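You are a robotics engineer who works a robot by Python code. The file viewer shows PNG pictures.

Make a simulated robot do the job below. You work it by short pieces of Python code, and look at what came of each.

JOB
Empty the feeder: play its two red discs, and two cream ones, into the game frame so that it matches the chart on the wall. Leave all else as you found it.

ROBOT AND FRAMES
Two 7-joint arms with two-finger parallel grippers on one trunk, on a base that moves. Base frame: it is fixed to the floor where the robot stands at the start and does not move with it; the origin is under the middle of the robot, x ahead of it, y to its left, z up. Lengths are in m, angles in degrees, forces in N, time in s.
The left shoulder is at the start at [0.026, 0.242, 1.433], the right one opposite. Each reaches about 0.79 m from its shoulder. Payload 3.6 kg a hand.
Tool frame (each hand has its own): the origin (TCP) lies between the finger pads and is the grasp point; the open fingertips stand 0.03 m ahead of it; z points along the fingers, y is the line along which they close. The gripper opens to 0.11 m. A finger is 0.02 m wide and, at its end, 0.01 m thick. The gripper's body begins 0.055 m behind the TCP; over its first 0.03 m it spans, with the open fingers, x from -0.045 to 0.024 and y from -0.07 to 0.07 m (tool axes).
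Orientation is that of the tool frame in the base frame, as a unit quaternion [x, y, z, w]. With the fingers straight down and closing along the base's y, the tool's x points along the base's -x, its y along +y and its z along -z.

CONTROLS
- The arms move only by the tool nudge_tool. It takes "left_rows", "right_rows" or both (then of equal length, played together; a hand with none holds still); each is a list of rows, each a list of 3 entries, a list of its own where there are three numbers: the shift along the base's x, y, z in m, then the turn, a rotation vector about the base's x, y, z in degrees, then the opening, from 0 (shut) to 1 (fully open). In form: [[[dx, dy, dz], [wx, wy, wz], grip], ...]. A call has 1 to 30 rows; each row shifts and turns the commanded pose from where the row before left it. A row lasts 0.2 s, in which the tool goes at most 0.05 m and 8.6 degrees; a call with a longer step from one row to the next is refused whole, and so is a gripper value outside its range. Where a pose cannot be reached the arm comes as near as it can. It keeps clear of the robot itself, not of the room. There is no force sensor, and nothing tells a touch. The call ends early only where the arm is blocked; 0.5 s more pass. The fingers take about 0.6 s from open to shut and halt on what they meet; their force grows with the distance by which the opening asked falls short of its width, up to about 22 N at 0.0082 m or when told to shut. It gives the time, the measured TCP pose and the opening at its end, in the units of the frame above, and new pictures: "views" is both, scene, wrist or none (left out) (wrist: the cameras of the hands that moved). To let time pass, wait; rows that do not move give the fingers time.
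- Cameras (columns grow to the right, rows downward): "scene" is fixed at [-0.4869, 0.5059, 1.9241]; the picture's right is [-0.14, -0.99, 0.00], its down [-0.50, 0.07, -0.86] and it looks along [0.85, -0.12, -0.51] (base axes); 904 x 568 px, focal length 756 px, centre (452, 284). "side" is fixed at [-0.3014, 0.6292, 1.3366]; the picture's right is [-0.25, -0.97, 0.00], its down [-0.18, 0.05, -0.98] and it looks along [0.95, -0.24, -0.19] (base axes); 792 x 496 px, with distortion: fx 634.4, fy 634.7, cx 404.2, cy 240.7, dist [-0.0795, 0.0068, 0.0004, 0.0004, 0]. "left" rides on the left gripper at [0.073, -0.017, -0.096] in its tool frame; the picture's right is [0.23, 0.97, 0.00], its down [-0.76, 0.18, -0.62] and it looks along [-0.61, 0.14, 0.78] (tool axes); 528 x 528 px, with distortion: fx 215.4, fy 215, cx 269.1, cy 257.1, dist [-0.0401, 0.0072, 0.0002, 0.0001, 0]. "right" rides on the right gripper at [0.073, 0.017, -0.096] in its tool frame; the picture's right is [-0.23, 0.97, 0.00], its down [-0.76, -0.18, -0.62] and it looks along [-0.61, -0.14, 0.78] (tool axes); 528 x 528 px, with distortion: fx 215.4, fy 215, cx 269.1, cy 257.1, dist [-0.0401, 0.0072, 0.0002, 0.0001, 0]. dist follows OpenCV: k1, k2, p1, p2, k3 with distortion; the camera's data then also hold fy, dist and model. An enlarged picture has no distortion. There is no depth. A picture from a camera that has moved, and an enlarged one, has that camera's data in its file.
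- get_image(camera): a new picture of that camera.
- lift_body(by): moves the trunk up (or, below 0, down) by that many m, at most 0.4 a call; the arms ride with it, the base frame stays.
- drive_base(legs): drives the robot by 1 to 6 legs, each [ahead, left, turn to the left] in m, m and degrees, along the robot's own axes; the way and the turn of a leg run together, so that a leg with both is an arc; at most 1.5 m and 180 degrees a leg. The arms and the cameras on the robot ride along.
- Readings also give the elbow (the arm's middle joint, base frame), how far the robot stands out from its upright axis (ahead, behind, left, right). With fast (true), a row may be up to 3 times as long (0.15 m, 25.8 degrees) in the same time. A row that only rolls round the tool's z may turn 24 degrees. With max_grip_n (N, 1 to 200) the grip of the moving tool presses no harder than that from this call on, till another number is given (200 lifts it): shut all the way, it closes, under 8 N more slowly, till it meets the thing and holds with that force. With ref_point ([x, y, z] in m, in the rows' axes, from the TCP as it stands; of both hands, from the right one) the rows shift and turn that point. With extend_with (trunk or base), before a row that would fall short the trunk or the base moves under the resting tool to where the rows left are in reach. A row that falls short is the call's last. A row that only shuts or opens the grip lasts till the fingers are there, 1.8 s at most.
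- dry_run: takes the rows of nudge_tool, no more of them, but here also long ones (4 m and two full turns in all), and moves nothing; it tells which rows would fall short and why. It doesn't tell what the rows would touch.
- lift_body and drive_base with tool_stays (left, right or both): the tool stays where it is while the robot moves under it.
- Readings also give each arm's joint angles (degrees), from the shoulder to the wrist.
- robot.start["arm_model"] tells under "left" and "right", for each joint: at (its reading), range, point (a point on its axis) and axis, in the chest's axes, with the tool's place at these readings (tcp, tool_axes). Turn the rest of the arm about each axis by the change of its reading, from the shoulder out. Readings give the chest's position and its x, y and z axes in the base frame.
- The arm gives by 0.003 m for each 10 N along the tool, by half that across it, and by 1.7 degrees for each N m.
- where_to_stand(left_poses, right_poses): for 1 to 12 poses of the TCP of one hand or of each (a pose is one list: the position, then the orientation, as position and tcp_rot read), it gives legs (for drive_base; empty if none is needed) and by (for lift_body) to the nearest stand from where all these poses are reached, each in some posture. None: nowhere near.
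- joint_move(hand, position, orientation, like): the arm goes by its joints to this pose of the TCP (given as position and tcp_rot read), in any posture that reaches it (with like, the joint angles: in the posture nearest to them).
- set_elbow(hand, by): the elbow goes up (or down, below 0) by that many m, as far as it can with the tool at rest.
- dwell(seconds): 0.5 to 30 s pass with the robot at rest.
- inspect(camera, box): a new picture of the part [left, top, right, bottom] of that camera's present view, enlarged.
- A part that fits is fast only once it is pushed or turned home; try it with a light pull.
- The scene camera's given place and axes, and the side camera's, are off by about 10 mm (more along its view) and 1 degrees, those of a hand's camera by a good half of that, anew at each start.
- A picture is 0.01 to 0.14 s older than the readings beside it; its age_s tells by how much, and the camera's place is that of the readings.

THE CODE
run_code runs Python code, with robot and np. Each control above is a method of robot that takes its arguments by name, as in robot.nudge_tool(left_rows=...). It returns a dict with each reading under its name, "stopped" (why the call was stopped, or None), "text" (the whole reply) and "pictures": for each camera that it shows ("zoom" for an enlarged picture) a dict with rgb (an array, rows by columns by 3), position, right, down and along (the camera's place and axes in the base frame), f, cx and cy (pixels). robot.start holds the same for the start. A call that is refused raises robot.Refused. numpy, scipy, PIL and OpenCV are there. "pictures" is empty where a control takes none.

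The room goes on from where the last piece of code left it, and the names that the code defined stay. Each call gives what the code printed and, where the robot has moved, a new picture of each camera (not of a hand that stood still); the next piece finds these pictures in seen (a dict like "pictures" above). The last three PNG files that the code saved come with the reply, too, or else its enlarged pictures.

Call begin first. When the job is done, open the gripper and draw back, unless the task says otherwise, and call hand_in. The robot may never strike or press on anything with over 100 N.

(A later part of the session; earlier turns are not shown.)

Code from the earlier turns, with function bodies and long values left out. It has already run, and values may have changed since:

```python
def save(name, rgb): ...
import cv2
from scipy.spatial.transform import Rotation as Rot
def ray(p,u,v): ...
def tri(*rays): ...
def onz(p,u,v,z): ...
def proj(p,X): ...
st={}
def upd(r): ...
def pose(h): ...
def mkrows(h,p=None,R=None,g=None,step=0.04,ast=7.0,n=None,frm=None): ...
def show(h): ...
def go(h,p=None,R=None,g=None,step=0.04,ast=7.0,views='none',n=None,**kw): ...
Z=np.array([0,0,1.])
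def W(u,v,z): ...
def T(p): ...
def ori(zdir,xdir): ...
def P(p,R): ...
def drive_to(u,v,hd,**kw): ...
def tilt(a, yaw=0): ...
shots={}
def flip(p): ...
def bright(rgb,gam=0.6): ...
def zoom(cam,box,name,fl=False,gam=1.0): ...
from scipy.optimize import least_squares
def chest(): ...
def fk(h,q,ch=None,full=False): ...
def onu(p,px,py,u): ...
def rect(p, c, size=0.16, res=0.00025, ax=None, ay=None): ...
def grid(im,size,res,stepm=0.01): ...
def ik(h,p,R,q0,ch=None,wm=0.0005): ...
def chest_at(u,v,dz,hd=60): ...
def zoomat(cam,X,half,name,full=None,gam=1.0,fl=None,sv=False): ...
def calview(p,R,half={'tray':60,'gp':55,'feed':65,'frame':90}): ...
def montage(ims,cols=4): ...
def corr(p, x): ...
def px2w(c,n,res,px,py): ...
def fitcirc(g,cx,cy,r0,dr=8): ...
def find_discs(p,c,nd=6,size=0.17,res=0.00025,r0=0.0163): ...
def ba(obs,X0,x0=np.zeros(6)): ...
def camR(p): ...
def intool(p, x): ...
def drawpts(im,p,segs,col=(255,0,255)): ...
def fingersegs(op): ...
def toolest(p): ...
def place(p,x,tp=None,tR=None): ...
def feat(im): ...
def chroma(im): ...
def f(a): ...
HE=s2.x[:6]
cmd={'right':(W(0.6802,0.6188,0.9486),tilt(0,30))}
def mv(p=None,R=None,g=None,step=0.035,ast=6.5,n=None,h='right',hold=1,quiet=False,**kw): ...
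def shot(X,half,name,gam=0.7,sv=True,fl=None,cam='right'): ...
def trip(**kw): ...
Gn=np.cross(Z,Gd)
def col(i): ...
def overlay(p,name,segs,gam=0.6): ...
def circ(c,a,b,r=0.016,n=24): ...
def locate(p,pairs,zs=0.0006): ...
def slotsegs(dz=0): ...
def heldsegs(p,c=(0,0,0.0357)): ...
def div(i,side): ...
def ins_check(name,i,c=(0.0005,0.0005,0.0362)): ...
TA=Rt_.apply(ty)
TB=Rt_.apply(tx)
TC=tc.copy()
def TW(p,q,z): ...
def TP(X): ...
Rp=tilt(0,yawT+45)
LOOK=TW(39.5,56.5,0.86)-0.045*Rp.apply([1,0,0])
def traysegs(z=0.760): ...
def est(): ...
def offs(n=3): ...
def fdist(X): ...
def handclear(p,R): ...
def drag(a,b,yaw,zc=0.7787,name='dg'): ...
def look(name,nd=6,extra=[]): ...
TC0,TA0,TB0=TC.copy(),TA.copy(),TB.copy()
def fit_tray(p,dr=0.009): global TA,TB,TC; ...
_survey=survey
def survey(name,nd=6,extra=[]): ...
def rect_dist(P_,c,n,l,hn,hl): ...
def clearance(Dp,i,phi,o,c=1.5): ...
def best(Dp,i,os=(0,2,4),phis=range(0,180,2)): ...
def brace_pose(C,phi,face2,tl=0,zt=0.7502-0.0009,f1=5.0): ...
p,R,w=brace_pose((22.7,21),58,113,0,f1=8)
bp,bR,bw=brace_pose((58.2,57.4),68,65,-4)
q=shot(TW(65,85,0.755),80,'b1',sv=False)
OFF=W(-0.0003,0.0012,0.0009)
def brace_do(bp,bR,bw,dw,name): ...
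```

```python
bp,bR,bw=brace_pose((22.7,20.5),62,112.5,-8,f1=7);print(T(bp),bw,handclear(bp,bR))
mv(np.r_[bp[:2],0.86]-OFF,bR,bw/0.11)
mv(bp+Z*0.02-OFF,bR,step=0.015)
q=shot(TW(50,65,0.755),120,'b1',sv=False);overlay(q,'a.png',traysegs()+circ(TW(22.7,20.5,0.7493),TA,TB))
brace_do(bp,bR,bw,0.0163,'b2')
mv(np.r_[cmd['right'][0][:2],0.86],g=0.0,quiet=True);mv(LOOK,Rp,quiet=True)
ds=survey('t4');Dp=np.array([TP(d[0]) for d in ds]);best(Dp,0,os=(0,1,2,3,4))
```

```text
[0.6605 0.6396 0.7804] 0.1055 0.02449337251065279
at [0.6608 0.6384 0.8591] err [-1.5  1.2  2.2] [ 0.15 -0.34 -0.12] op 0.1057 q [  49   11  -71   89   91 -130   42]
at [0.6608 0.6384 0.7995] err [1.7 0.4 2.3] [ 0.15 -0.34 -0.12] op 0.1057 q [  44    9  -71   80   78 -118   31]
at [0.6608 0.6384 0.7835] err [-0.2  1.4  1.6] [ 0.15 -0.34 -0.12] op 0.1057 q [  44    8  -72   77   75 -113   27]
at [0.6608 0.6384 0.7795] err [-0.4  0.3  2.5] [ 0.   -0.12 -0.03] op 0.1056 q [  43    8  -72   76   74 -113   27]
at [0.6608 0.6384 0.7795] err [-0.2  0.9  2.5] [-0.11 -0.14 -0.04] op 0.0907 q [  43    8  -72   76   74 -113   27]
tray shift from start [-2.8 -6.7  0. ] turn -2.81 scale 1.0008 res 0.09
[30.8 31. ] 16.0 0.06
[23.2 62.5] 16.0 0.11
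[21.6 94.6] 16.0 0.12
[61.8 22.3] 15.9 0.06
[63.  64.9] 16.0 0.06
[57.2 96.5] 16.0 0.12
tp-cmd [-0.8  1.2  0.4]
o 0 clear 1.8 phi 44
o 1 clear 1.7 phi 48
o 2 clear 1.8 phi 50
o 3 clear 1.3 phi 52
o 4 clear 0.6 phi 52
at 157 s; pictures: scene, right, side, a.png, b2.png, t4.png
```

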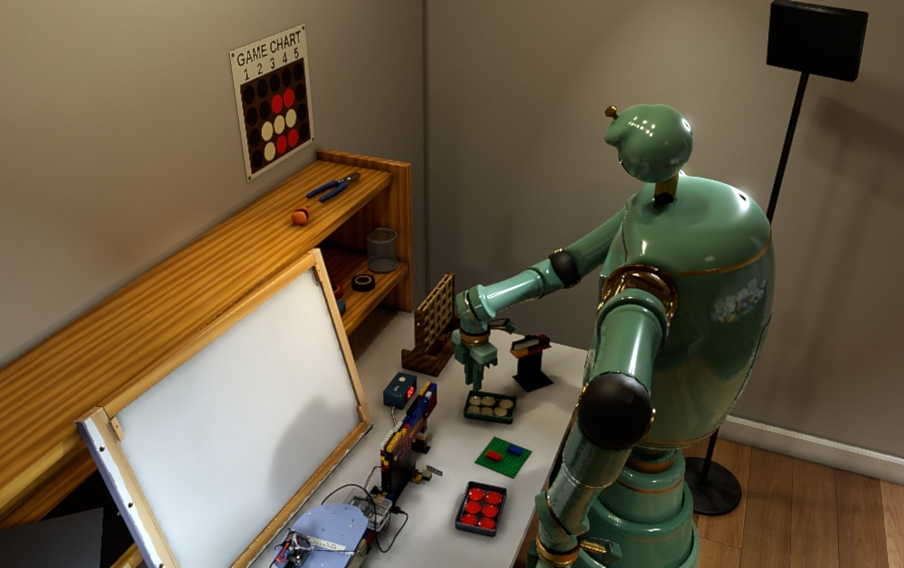

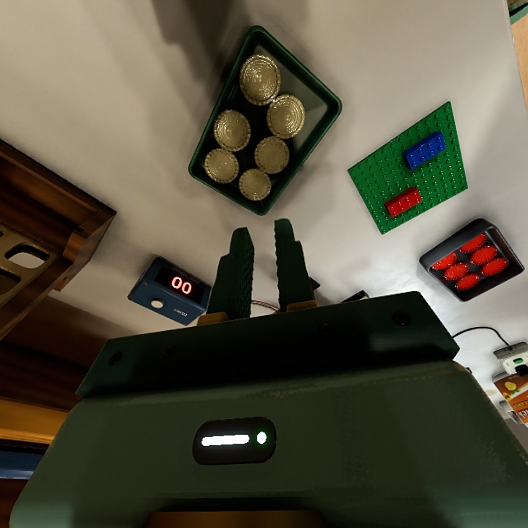

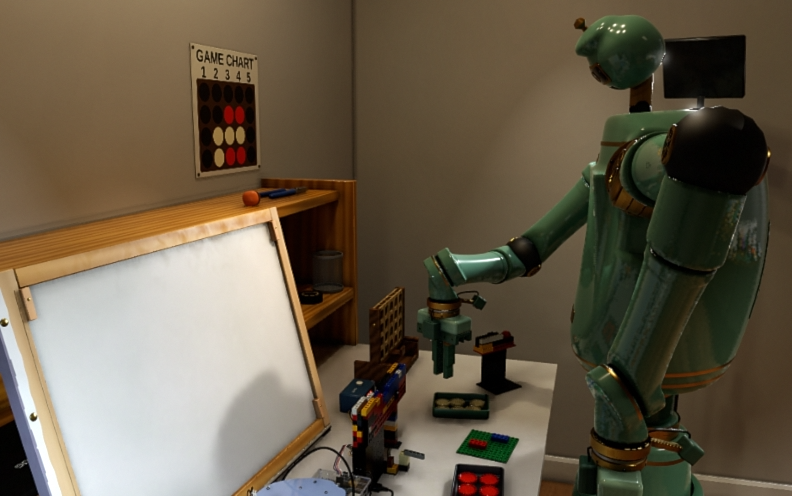

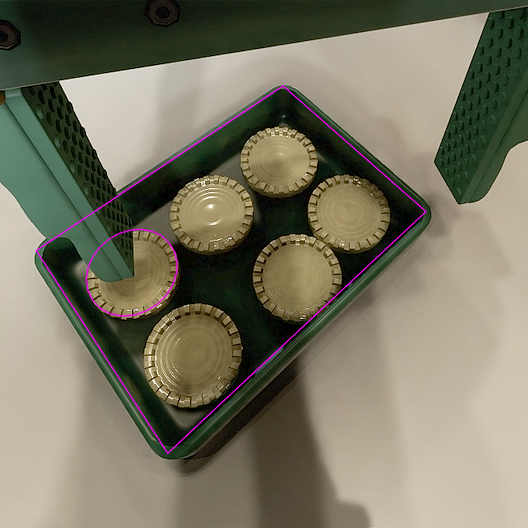

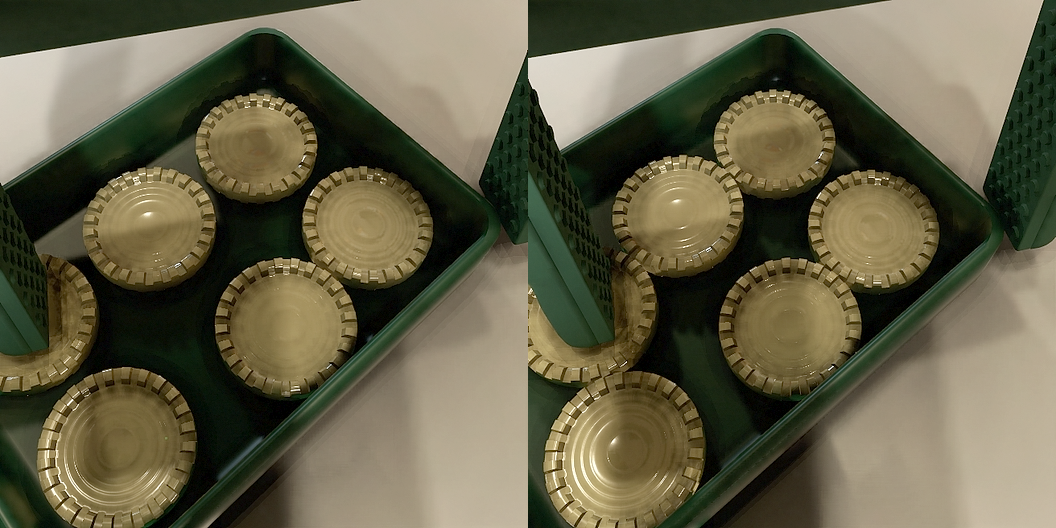

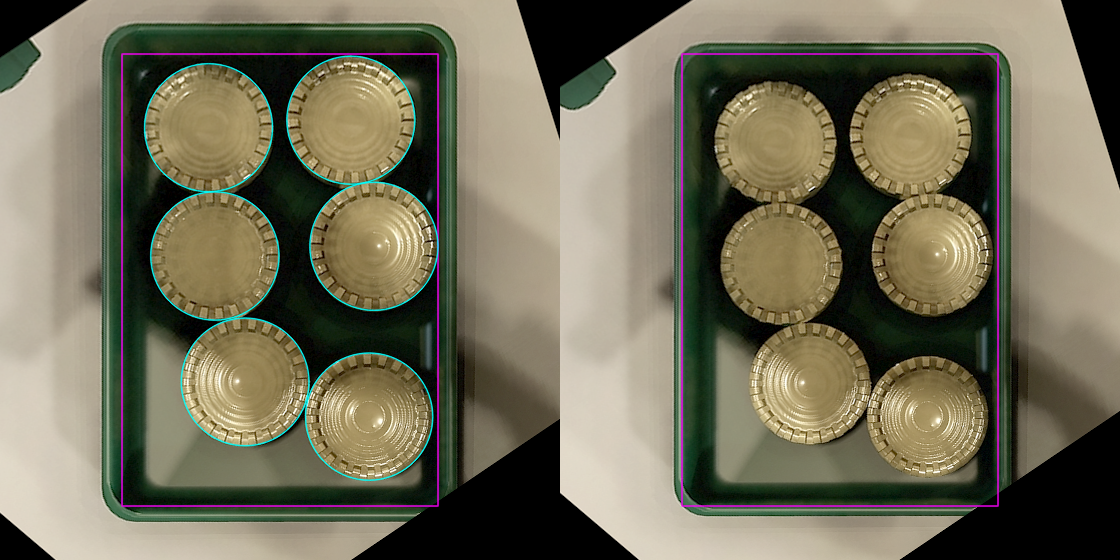

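```python
def pick_pose(C,phi,o,z=0.7745):
    n=np.array([np.cos(np.radians(phi)),np.sin(np.radians(phi))]);l=np.array([n[1],-n[0]]);N=n[0]*TA+n[1]*TB
    yaw=np.degrees(np.arctan2(T(N)[1],T(N)[0]));return TW(*(np.array(C)+o*l),z),tilt(0,yaw)
pp,pR=pick_pose(Dp[0],51,2.5);print(clearance(Dp,0,51,2.5),handclear(pp,pR))
mv(pp+Z*0.05-OFF,pR,0.0352/0.11,max_grip_n=10,hold=3)
mv(pp+Z*0.010-OFF,pR,step=0.01)
def pick_check(name,Dp,idx,zt=0.7493):
    p=shot(cmd['right'][0]-Z*0.038,95,name,sv=False);c=TW(*Dp[idx[0]],zt);res=0.0002
    im=rect(p,c,0.13,res,TA,TB);n=im.shape[0];m=(n-1)/2;g=cv2.GaussianBlur(np.sqrt(im[...,0].astype(np.float32)),(0,0),0.8);sh=[]
    vis=bright(im,0.65).copy()
    for j in idx:
        x0,y0=m+(Dp[j][0]-Dp[idx[0]][0])/1000/res,m-(Dp[j][1]-Dp[idx[0]][1])/1000/res
        cx,cy,r,e=fitcirc(g,x0,y0,0.016/res,12);sh.append([(cx-x0)*res,-(cy-y0)*res]);print(j,np.round(np.array(sh[-1])*1000,2),round(r*res*1000,2),round(e*res*1000,2))
        cv2.circle(vis,(int(cx*16),int(cy*16)),int(r*16),(0,255,255),1,cv2.LINE_AA,4)
    def px(X): return (int(round(((X-c)@TA/res+m)*16)),int(round((-(X-c)@TB/res+m)*16)))
    for s_ in(1,-1):
        k=[p['tp']+p['tR'].apply([a,s_*(p['op']/2+b),0.03]) for a,b in[(0.01,0),(0.01,0.01),(-0.01,0.01),(-0.01,0),(0.01,0)]]
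        for a,b in zip(k[:-1],k[1:]): cv2.line(vis,px(a),px(b),(255,0,255),1,cv2.LINE_AA,4)
    save(name+'.png',vis);s_=np.array(sh[0]);D=c+s_[0]*TA+s_[1]*TB
    print('disc in tool',np.round(p['tR'].inv().apply(D-p['tp'])*1000,2));return p,D
p,D=pick_check('k1',Dp,[0,3,4])
```

```text
1.6956981438894019 0.052060667167575396
at [0.6505 0.5833 0.8236] err [-1.1  0.1 -0.9] [ 0.   -0.11 -0.33] op 0.0349 q [  38   15  -71   99   76 -118   51]
at [0.6505 0.5833 0.7836] err [-0.5  2.2 -0.3] [-0.11 -0.12 -0.33] op 0.0349 q [  36   14  -72   92   69 -109   44]
0 [ 0.21 -0.75] 15.97 0.14
3 [ 0.07 -0.77] 15.98 0.15
4 [ 0.07 -0.33] 15.86 0.3
disc in tool [-0.02  0.35 34.23]
at 160 s; pictures: scene, right, side, k1.png
```

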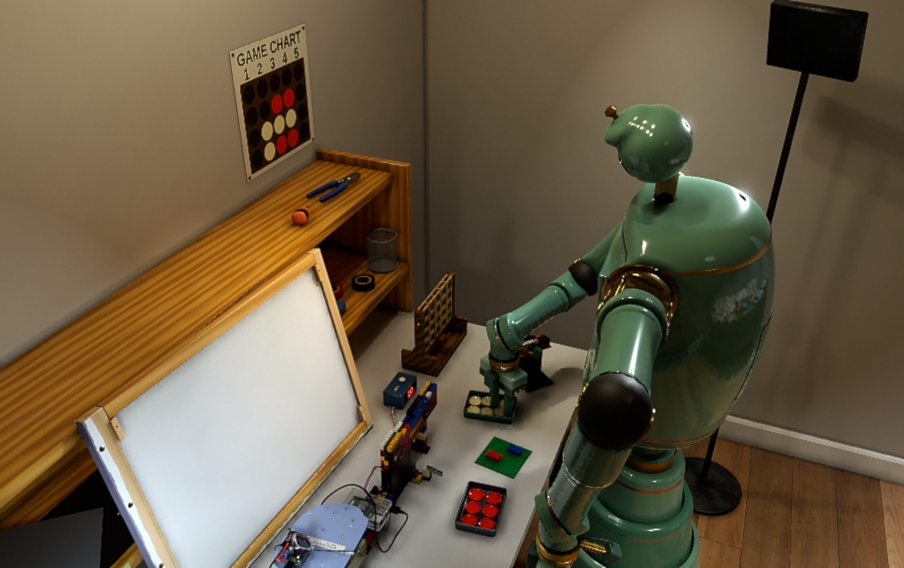

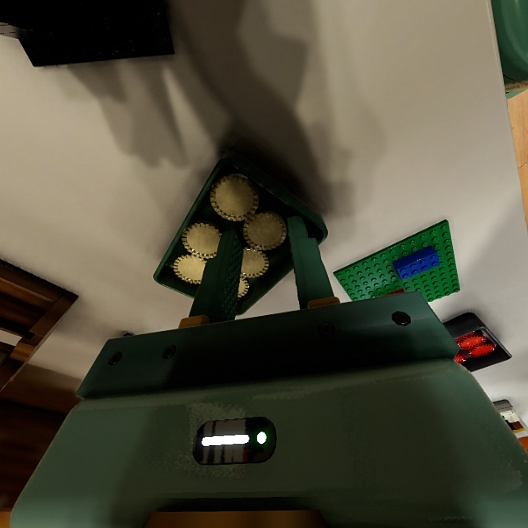

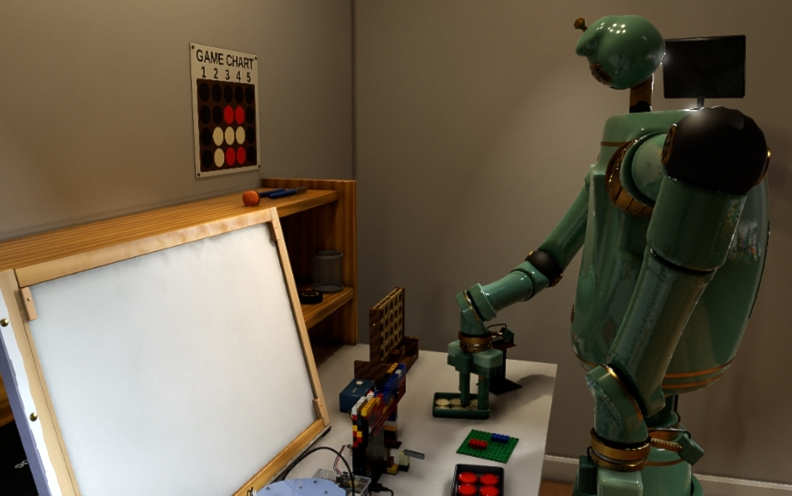

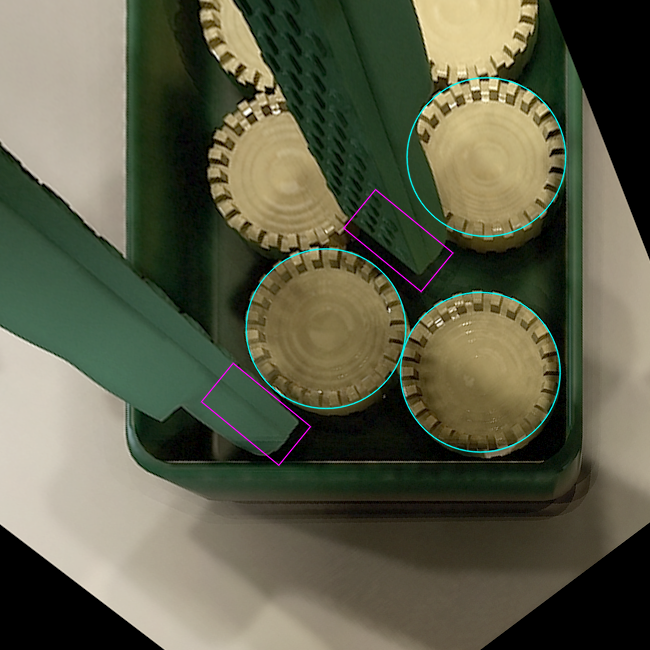

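```python
mv(cmd['right'][0]+pR.apply([0.0023,0.00035,0.0015]),step=0.001)
p,D=pick_check('k2',Dp,[0,3,4])
```

```text
at [0.6524 0.5819 0.7821] err [-0.2  0.7  1.1] [ 0.   -0.11 -0.33] op 0.0349 q [  36   15  -72   93   69 -109   44]
0 [ 0.84 -0.7 ] 16.0 0.19
3 [ 0.74 -0.74] 15.99 0.14
4 [ 0.74 -0.23] 15.86 0.36
disc in tool [-3.41 -0.24 33.87]
at 161 s; pictures: scene, right, side, k2.png
```

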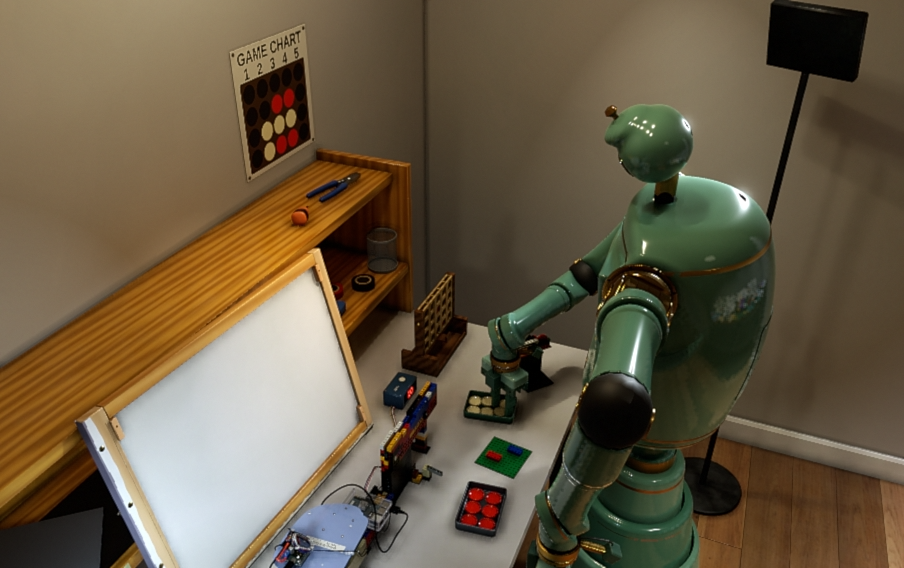

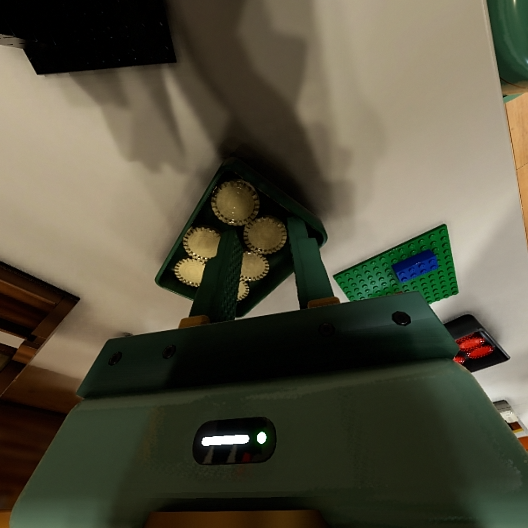

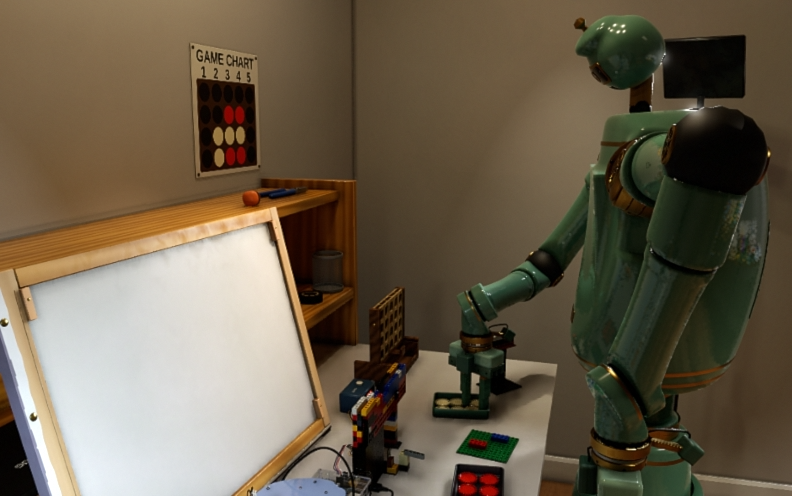

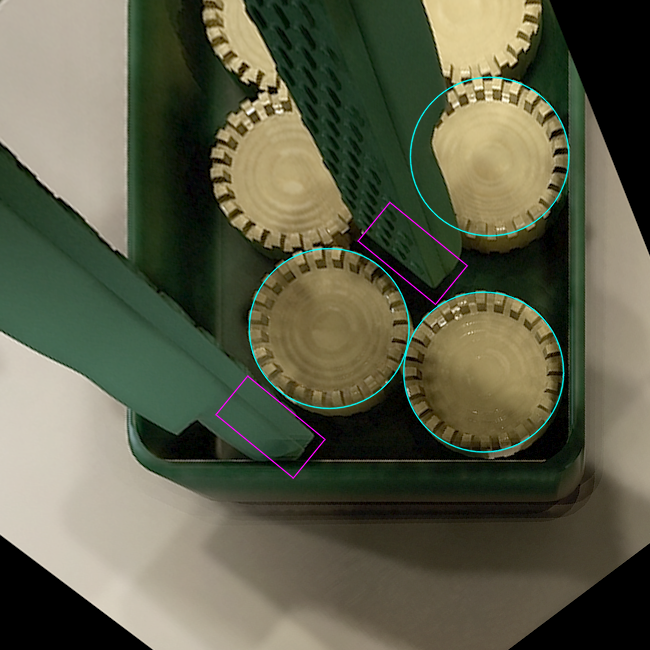

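```python
p1=cmd['right'][0]+pR.apply([-0.0003,0,0])
mv(p1-Z*0.0045,step=0.001)
p,D=pick_check('k3',Dp,[0,3,4])
mv(p1-Z*0.0083,step=0.001)
p,D=pick_check('k4',Dp,[0,3,4])
shot(D,55,'k5')
```

```text
at [0.6521 0.582  0.7776] err [-1.3  1.5  2.9] [-0.11 -0.23 -0.33] op 0.0349 q [  36   15  -72   92   68 -108   43]
0 [-0.4  -1.05] 16.02 0.19
3 [-0.25 -1.11] 16.31 0.2
4 [-0.34 -1.1 ] 16.04 0.28
disc in tool [-3.48  0.12 30.65]
at [0.6521 0.582  0.7738] err [-0.7  0.4  1.8] [ 0.   -0.23 -0.33] op 0.0349 q [  36   14  -72   91   67 -107   42]
0 [-0.35 -0.87] 16.07 0.2
3 [ 0.29 -1.35] 16.08 0.19
4 [-0.13 -0.89] 16.04 0.29
disc in tool [-4.08 -0.37 25.94]
at 163 s; pictures: scene, right, side, k3.png, k4.png, k5.png
```

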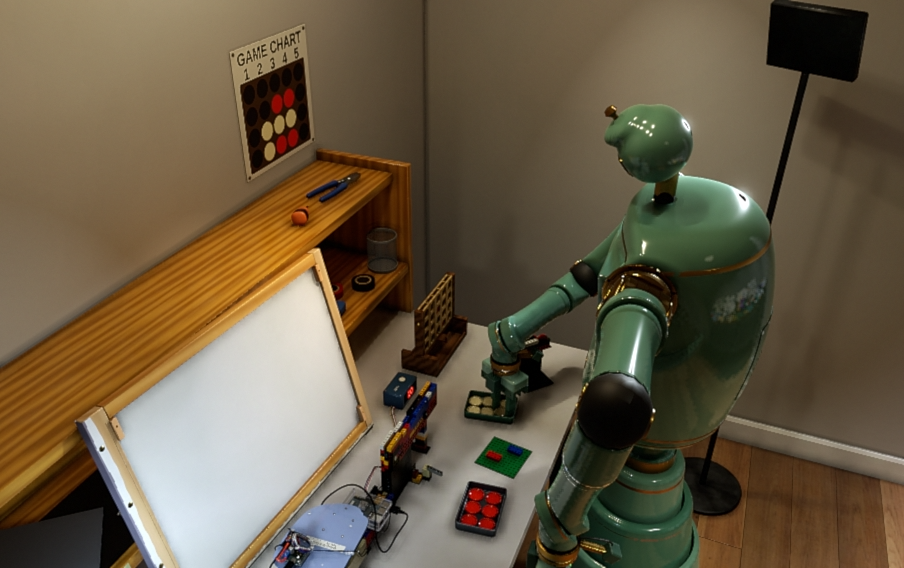

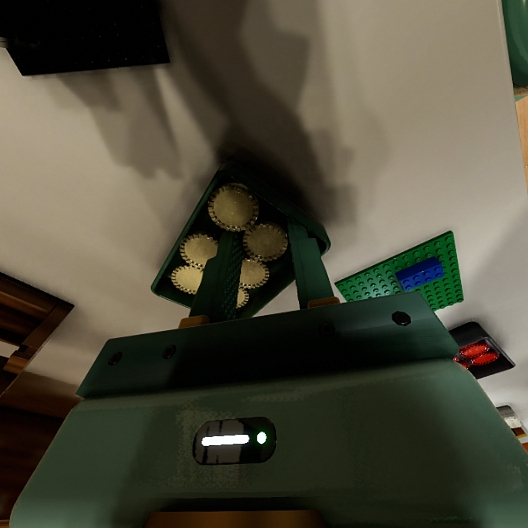

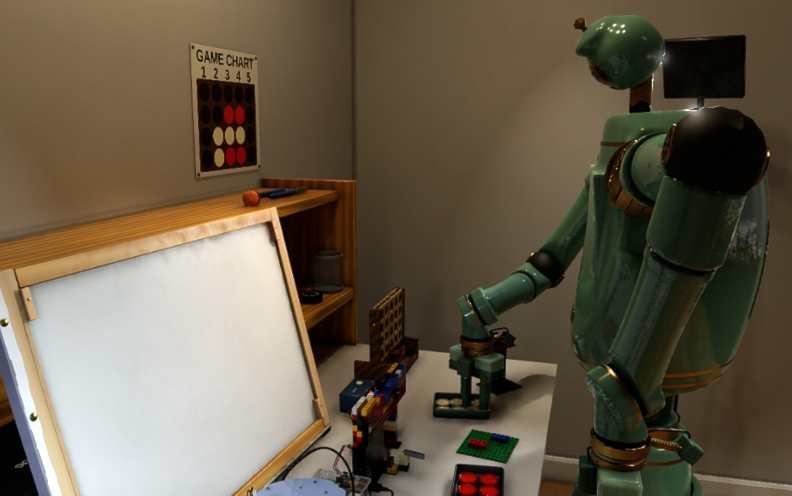

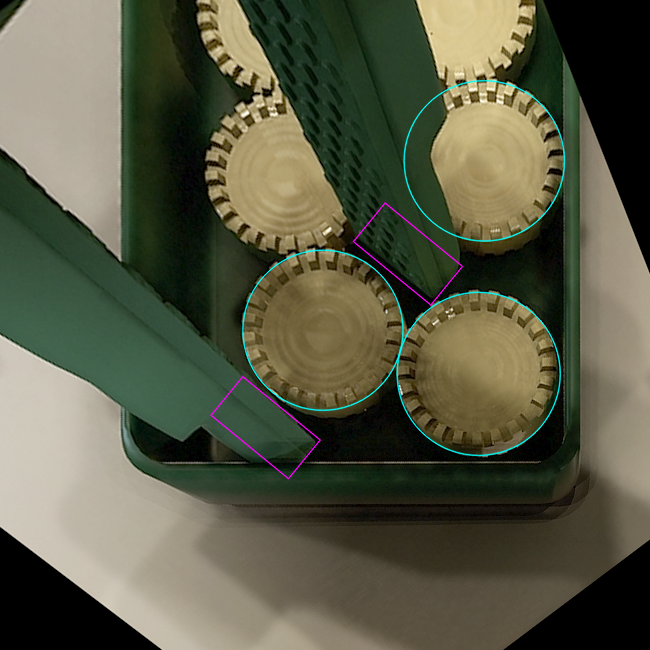

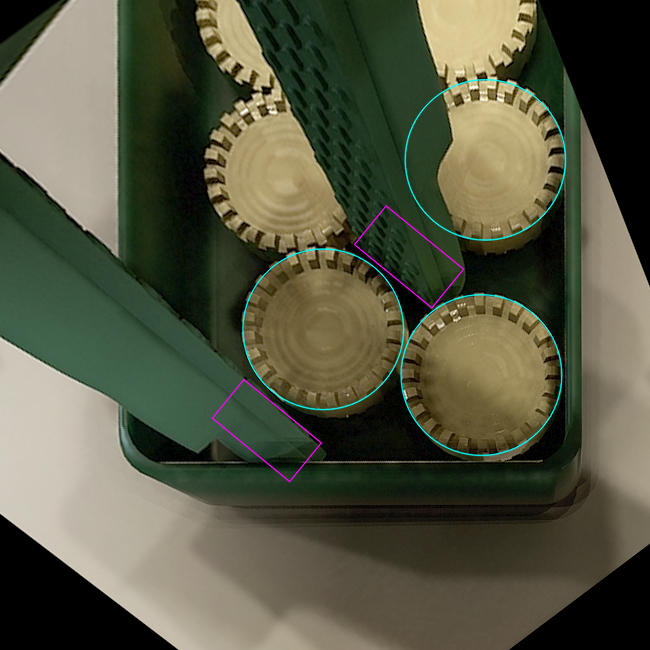

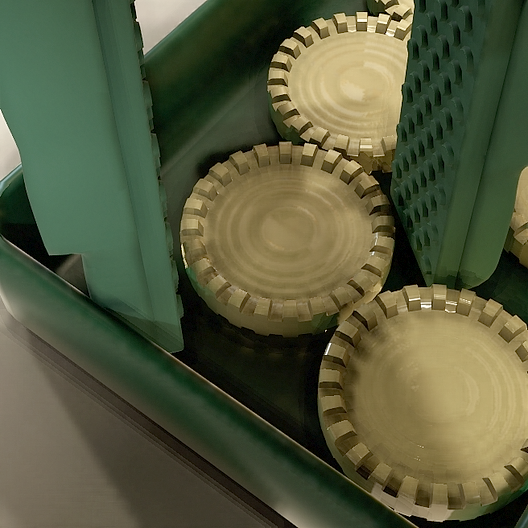

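```python
mv(p1-Z*0.0091,step=0.001)
mv(g=0.0,hold=3,max_grip_n=12)
shot(D,55,'k6')
mv(p1+Z*0.002,step=0.002)
mv(p1+Z*0.04,step=0.008)
shot(cmd['right'][0]-Z*0.028,48,'k7')
zoomat('side',cmd['right'][0]-Z*0.03,41,'s1',gam=0.7,sv=True)
```

```text
at [0.6521 0.582  0.773 ] err [0.2 0.9 0.4] [ 0.   -0.11 -0.33] op 0.0349 q [  36   14  -72   91   67 -107   42]
at [0.6521 0.582  0.773 ] err [-0.1  1.   0.5] [ 0.   -0.11 -0.33] op 0.0311 q [  36   14  -72   91   67 -107   42]
at [0.6521 0.582  0.7841] err [-1.   0.7  1.9] [ 0.    0.   -0.33] op 0.0311 q [  36   15  -72   93   69 -109   44]
at [0.6521 0.582  0.8221] err [ 0.7 -0.5  0.6] [ 0.   -0.11 -0.33] op 0.0311 q [  38   16  -71  100   76 -118   51]
at 168 s; pictures: scene, right, side, k6.png, k7.png, s1.png
```

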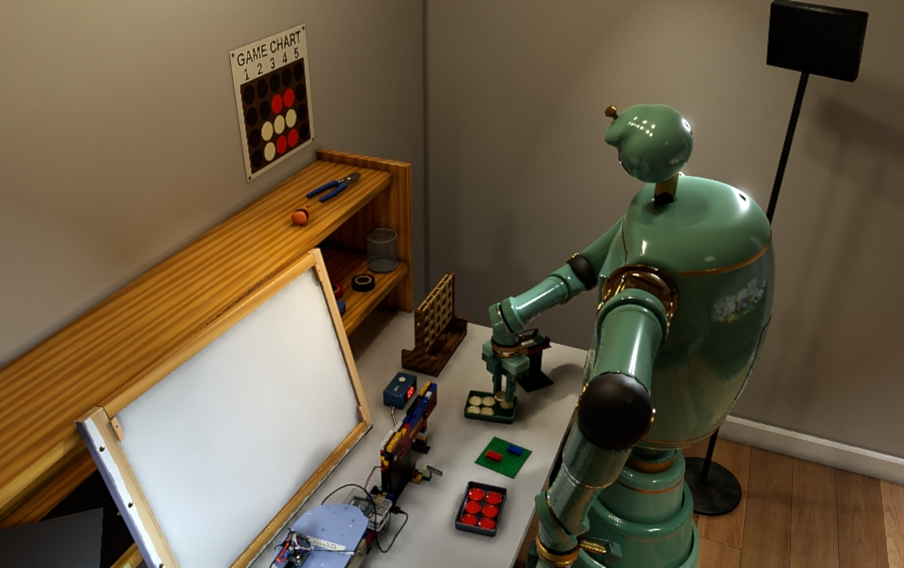

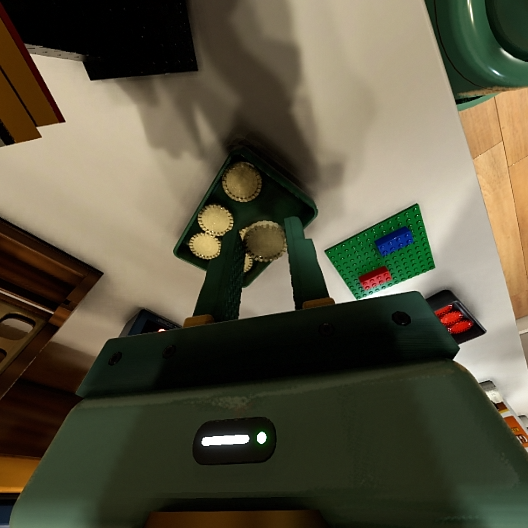

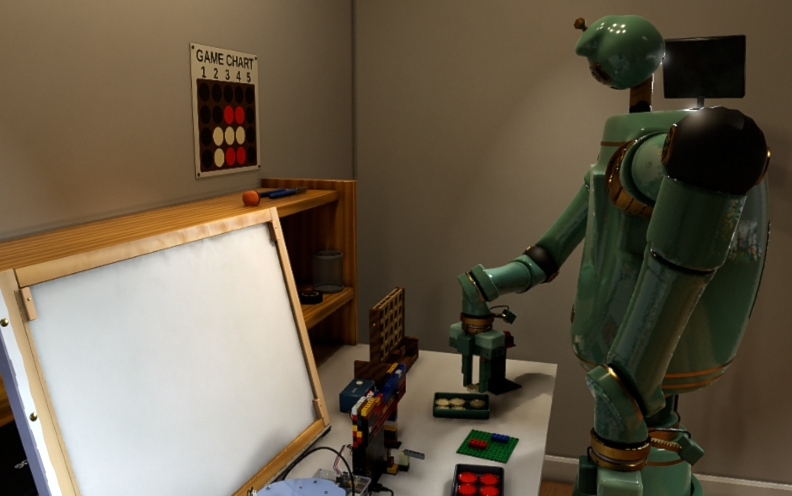

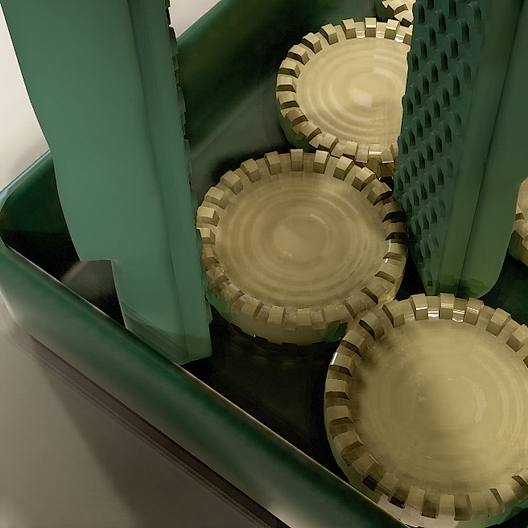

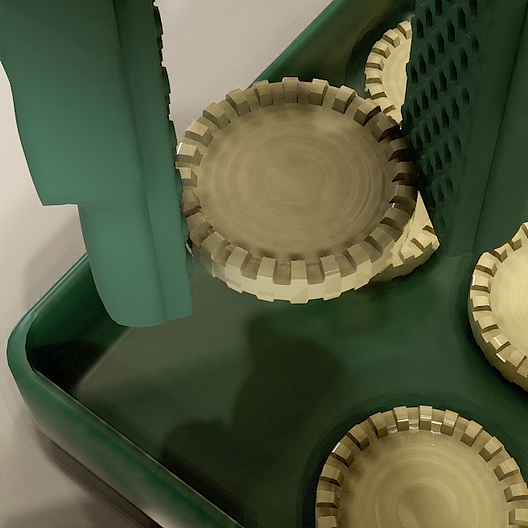

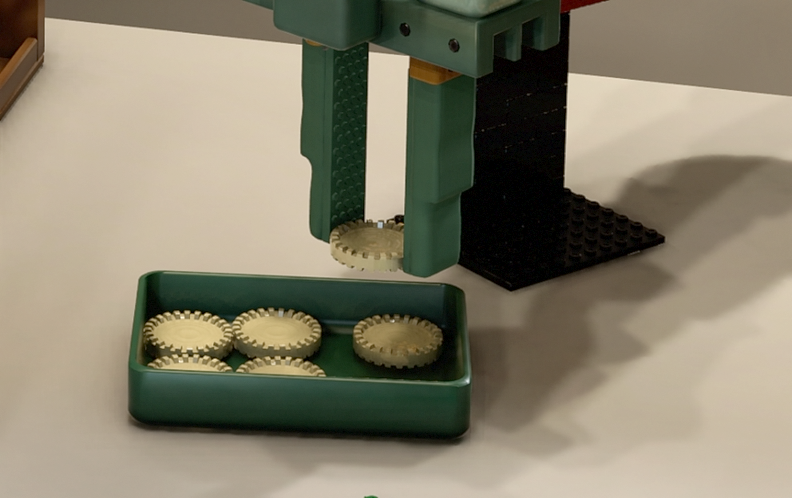

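```python
mv(W(0.66,0.60,0.93),step=0.025)
mv(W(0.76,0.68,1.03),tilt(0,90),step=0.025,ast=5)
Rh=ori(Gn,Z)
def dry(seq):
    rows=[];fr=cmd['right']
    for p,R in seq: rows+=mkrows('right',p,R,None,step=0.1,ast=15,frm=fr);fr=(p,R)
    print(robot.dry_run(right_rows=rows)['text'])
dry([(W(0.79,0.74,1.03),Rh),(col(2)-0.028*Gn+Z*0.04,Rh),(col(2)-0.028*Gn+Z*0.011,Rh),(col(4)-0.028*Gn+Z*0.011,Rh)])
from scipy.spatial.transform import Slerp
q=np.array(st['right_joint angles']);sl=Slerp([0,1],Rot.concatenate([cmd['right'][1],Rh]))
for t in np.linspace(0,1,7):
    q,e,m=ik('right',cmd['right'][0]*(1-t)+t*W(0.79,0.74,1.03),sl(t),q);P_=fk('right',q,None,True)[2];print(np.round(q),round(e,4),T(P_[3]),T(P_[5]))
```

```text
at [0.66 0.6  0.93] err [ 3.1 -0.4  2.5] [ 0.   -0.11 -0.33] op 0.0311 q [  52   19  -70  111  102 -135   70]
at [0.76 0.68 1.03] err [2.  2.2 0.6] [-0.05 -0.25 -0.38] op 0.0311 q [  65   32  -60  108  124 -141   32]
every row is in reach
[  84.   37.  -84.  108.  118. -113.   18.] 0.0 [1.0236 0.5608 1.2124] [0.76 0.68 1.22]
[  94.   33.  -98.  113.  108. -111.   16.] 0.0 [1.0077 0.5743 1.2527] [0.731  0.6491 1.2124]
[  95.   30. -104.  118.   96. -118.   17.] 0.0 [0.9933 0.5814 1.2565] [0.7136 0.6154 1.1905]
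[  93.   29. -109.  122.   83. -127.   16.] 0.0 [0.9868 0.5837 1.2423] [0.7103 0.5842 1.1569]
[  84.   31. -109.  124.   63. -136.    7.] 0.0 [0.9991 0.5716 1.1993] [0.7223 0.5604 1.1156]
[  69.   38. -103.  124.   26. -125.  -22.] 0.0 [1.0291 0.5332 1.1418] [0.7487 0.5482 1.0716]
[  62.   44. -101.  120.   -8. -103.  -42.] 0.0 [1.0559 0.5014 1.125 ] [0.7869 0.55   1.0301]
at 171 s; pictures: scene, right, side
```

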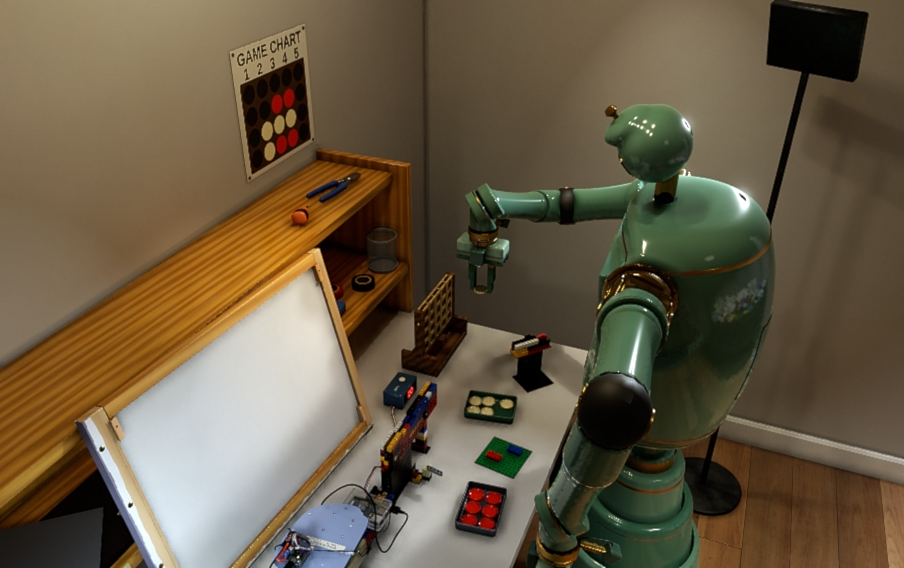

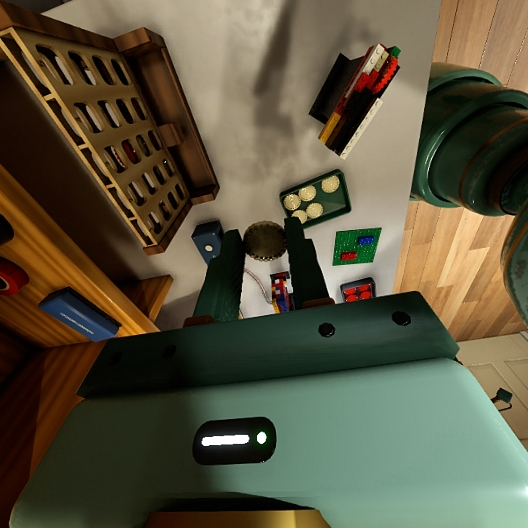

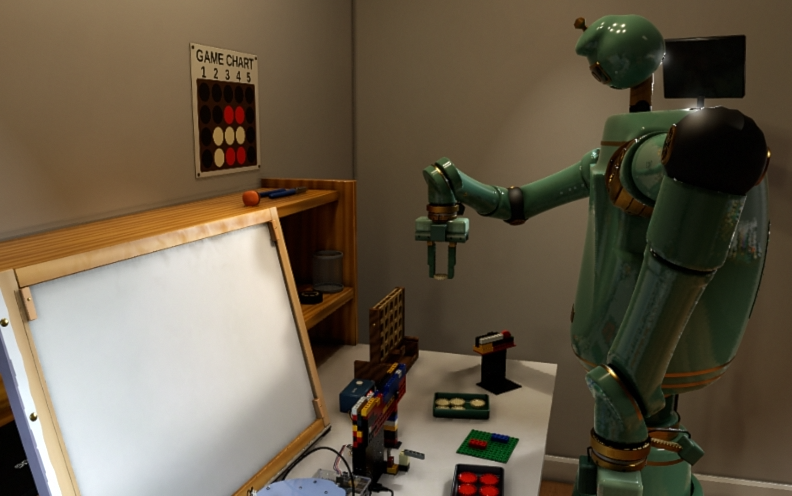

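```python
mv(W(0.79,0.75,1.03),Rh,ast=5)
mv(col(2)-0.028*Gn+Z*0.055,Rh,step=0.015)
print(T(st['right_elbow']))
shot(col(2)+Z*0.025,65,'j1')
zoomat('side',W(0.8,0.7,0.93),100,'s1',gam=0.7,sv=True)
```

```text
at [0.79 0.75 1.03] err [ 1.3  0.3 -0.1] [ 0.04  0.07 -0.02] op 0.0311 q [  86   35 -129  118   12 -118  -16]
at [0.7885 0.7989 0.9789] err [0.9 0.6 2.6] [-0.07  0.04 -0.13] op 0.0311 q [  80   31 -126  102    4 -105  -19]
[1.0004 0.566  1.1693]
at 178 s; pictures: scene, right, side, j1.png, s1.png
```

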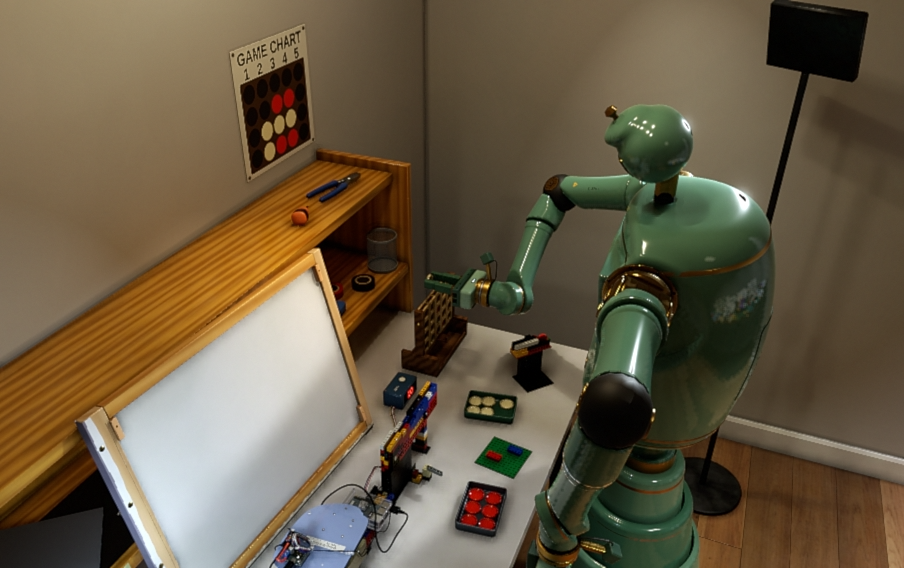

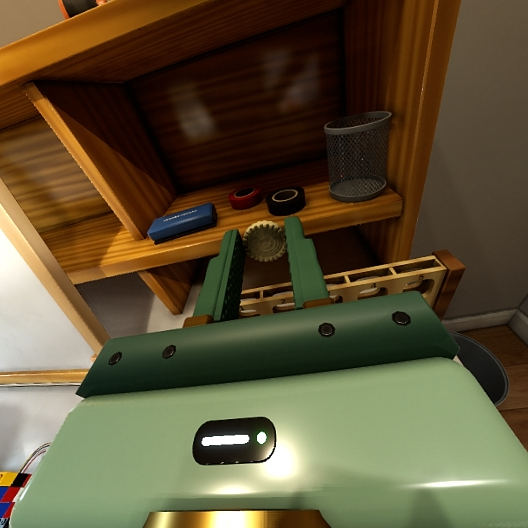

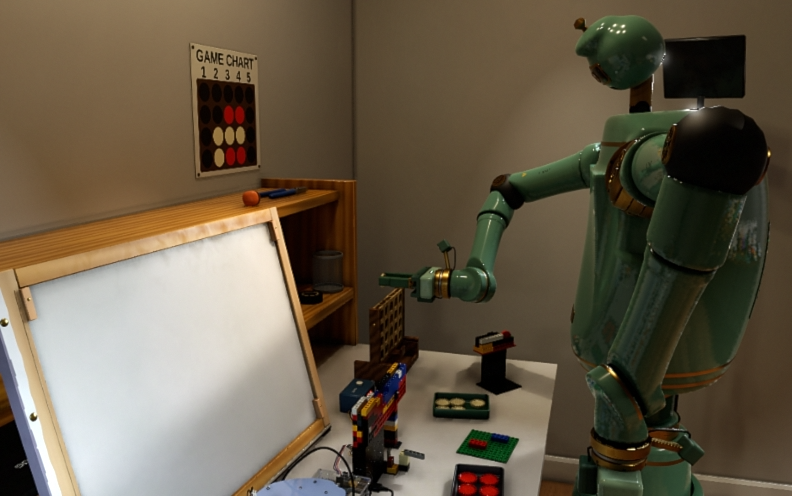

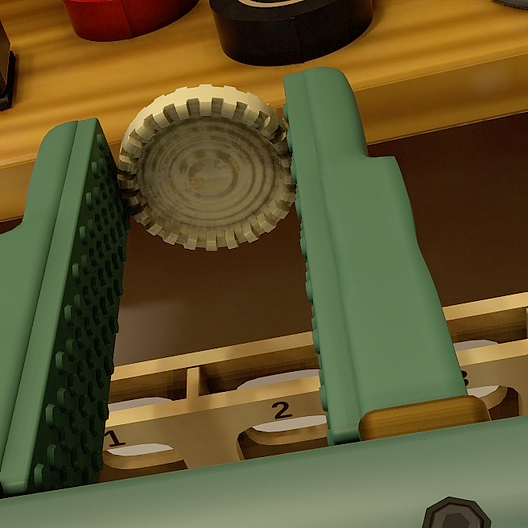

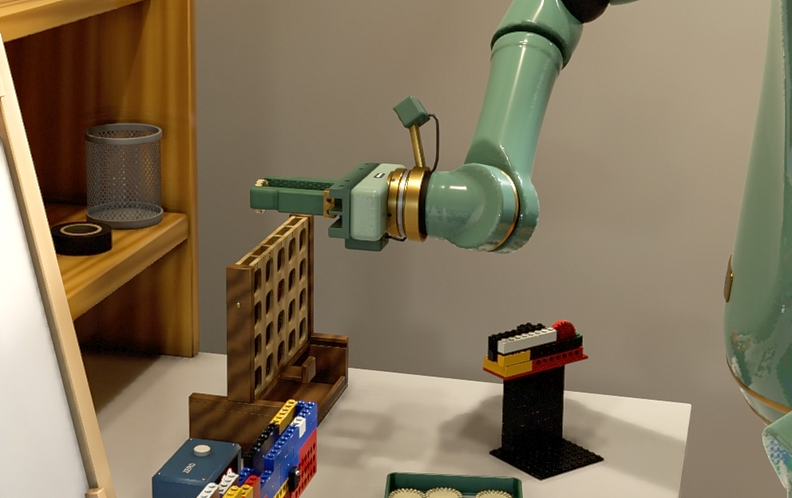

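```python
def fit_held(p,zs=(0.023,0.024,0.025,0.026,0.027),x0=-0.004):
    q=intool(p,HE);res=0.000125
    for z in zs:
        c=np.array([x0,0,z]);im=rect(q,c,0.05,res,np.array([0,1.,0]),np.array([1.,0,0]));m=(im.shape[0]-1)/2
        yield z,im
mv(col(2)-0.028*Gn+Z*0.022,Rh,step=0.007)
shot(col(2)+Z*0.012,55,'j2')
ims=[]
for nm in('k6','k7','j2'):
    for z,im in fit_held(shots[nm],zs=(0.0246,)):
        im=bright(im,0.65).copy();m=(im.shape[0]-1)/2;cv2.circle(im,(int(m*16),int(m*16)),int(0.016/0.000125*16),(255,0,255),1,cv2.LINE_AA,4);ims.append(im)
save('a.png',np.hstack(ims))
sp=zoomat('side',col(2)+Z*0.005,41,'s2',sv=False);save('b.png',cv2.resize(bright(sp['rgb'],0.7)[130:370,260:560],None,fx=3,fy=3,interpolation=cv2.INTER_CUBIC))
```

```text
at [0.7885 0.7989 0.9459] err [-0.3 -0.1  1.6] [-0.03  0.11 -0.2 ] op 0.0311 q [  75   29 -126   96    1 -104  -16]
at 179 s; pictures: scene, right, side, j2.png, a.png, b.png
```

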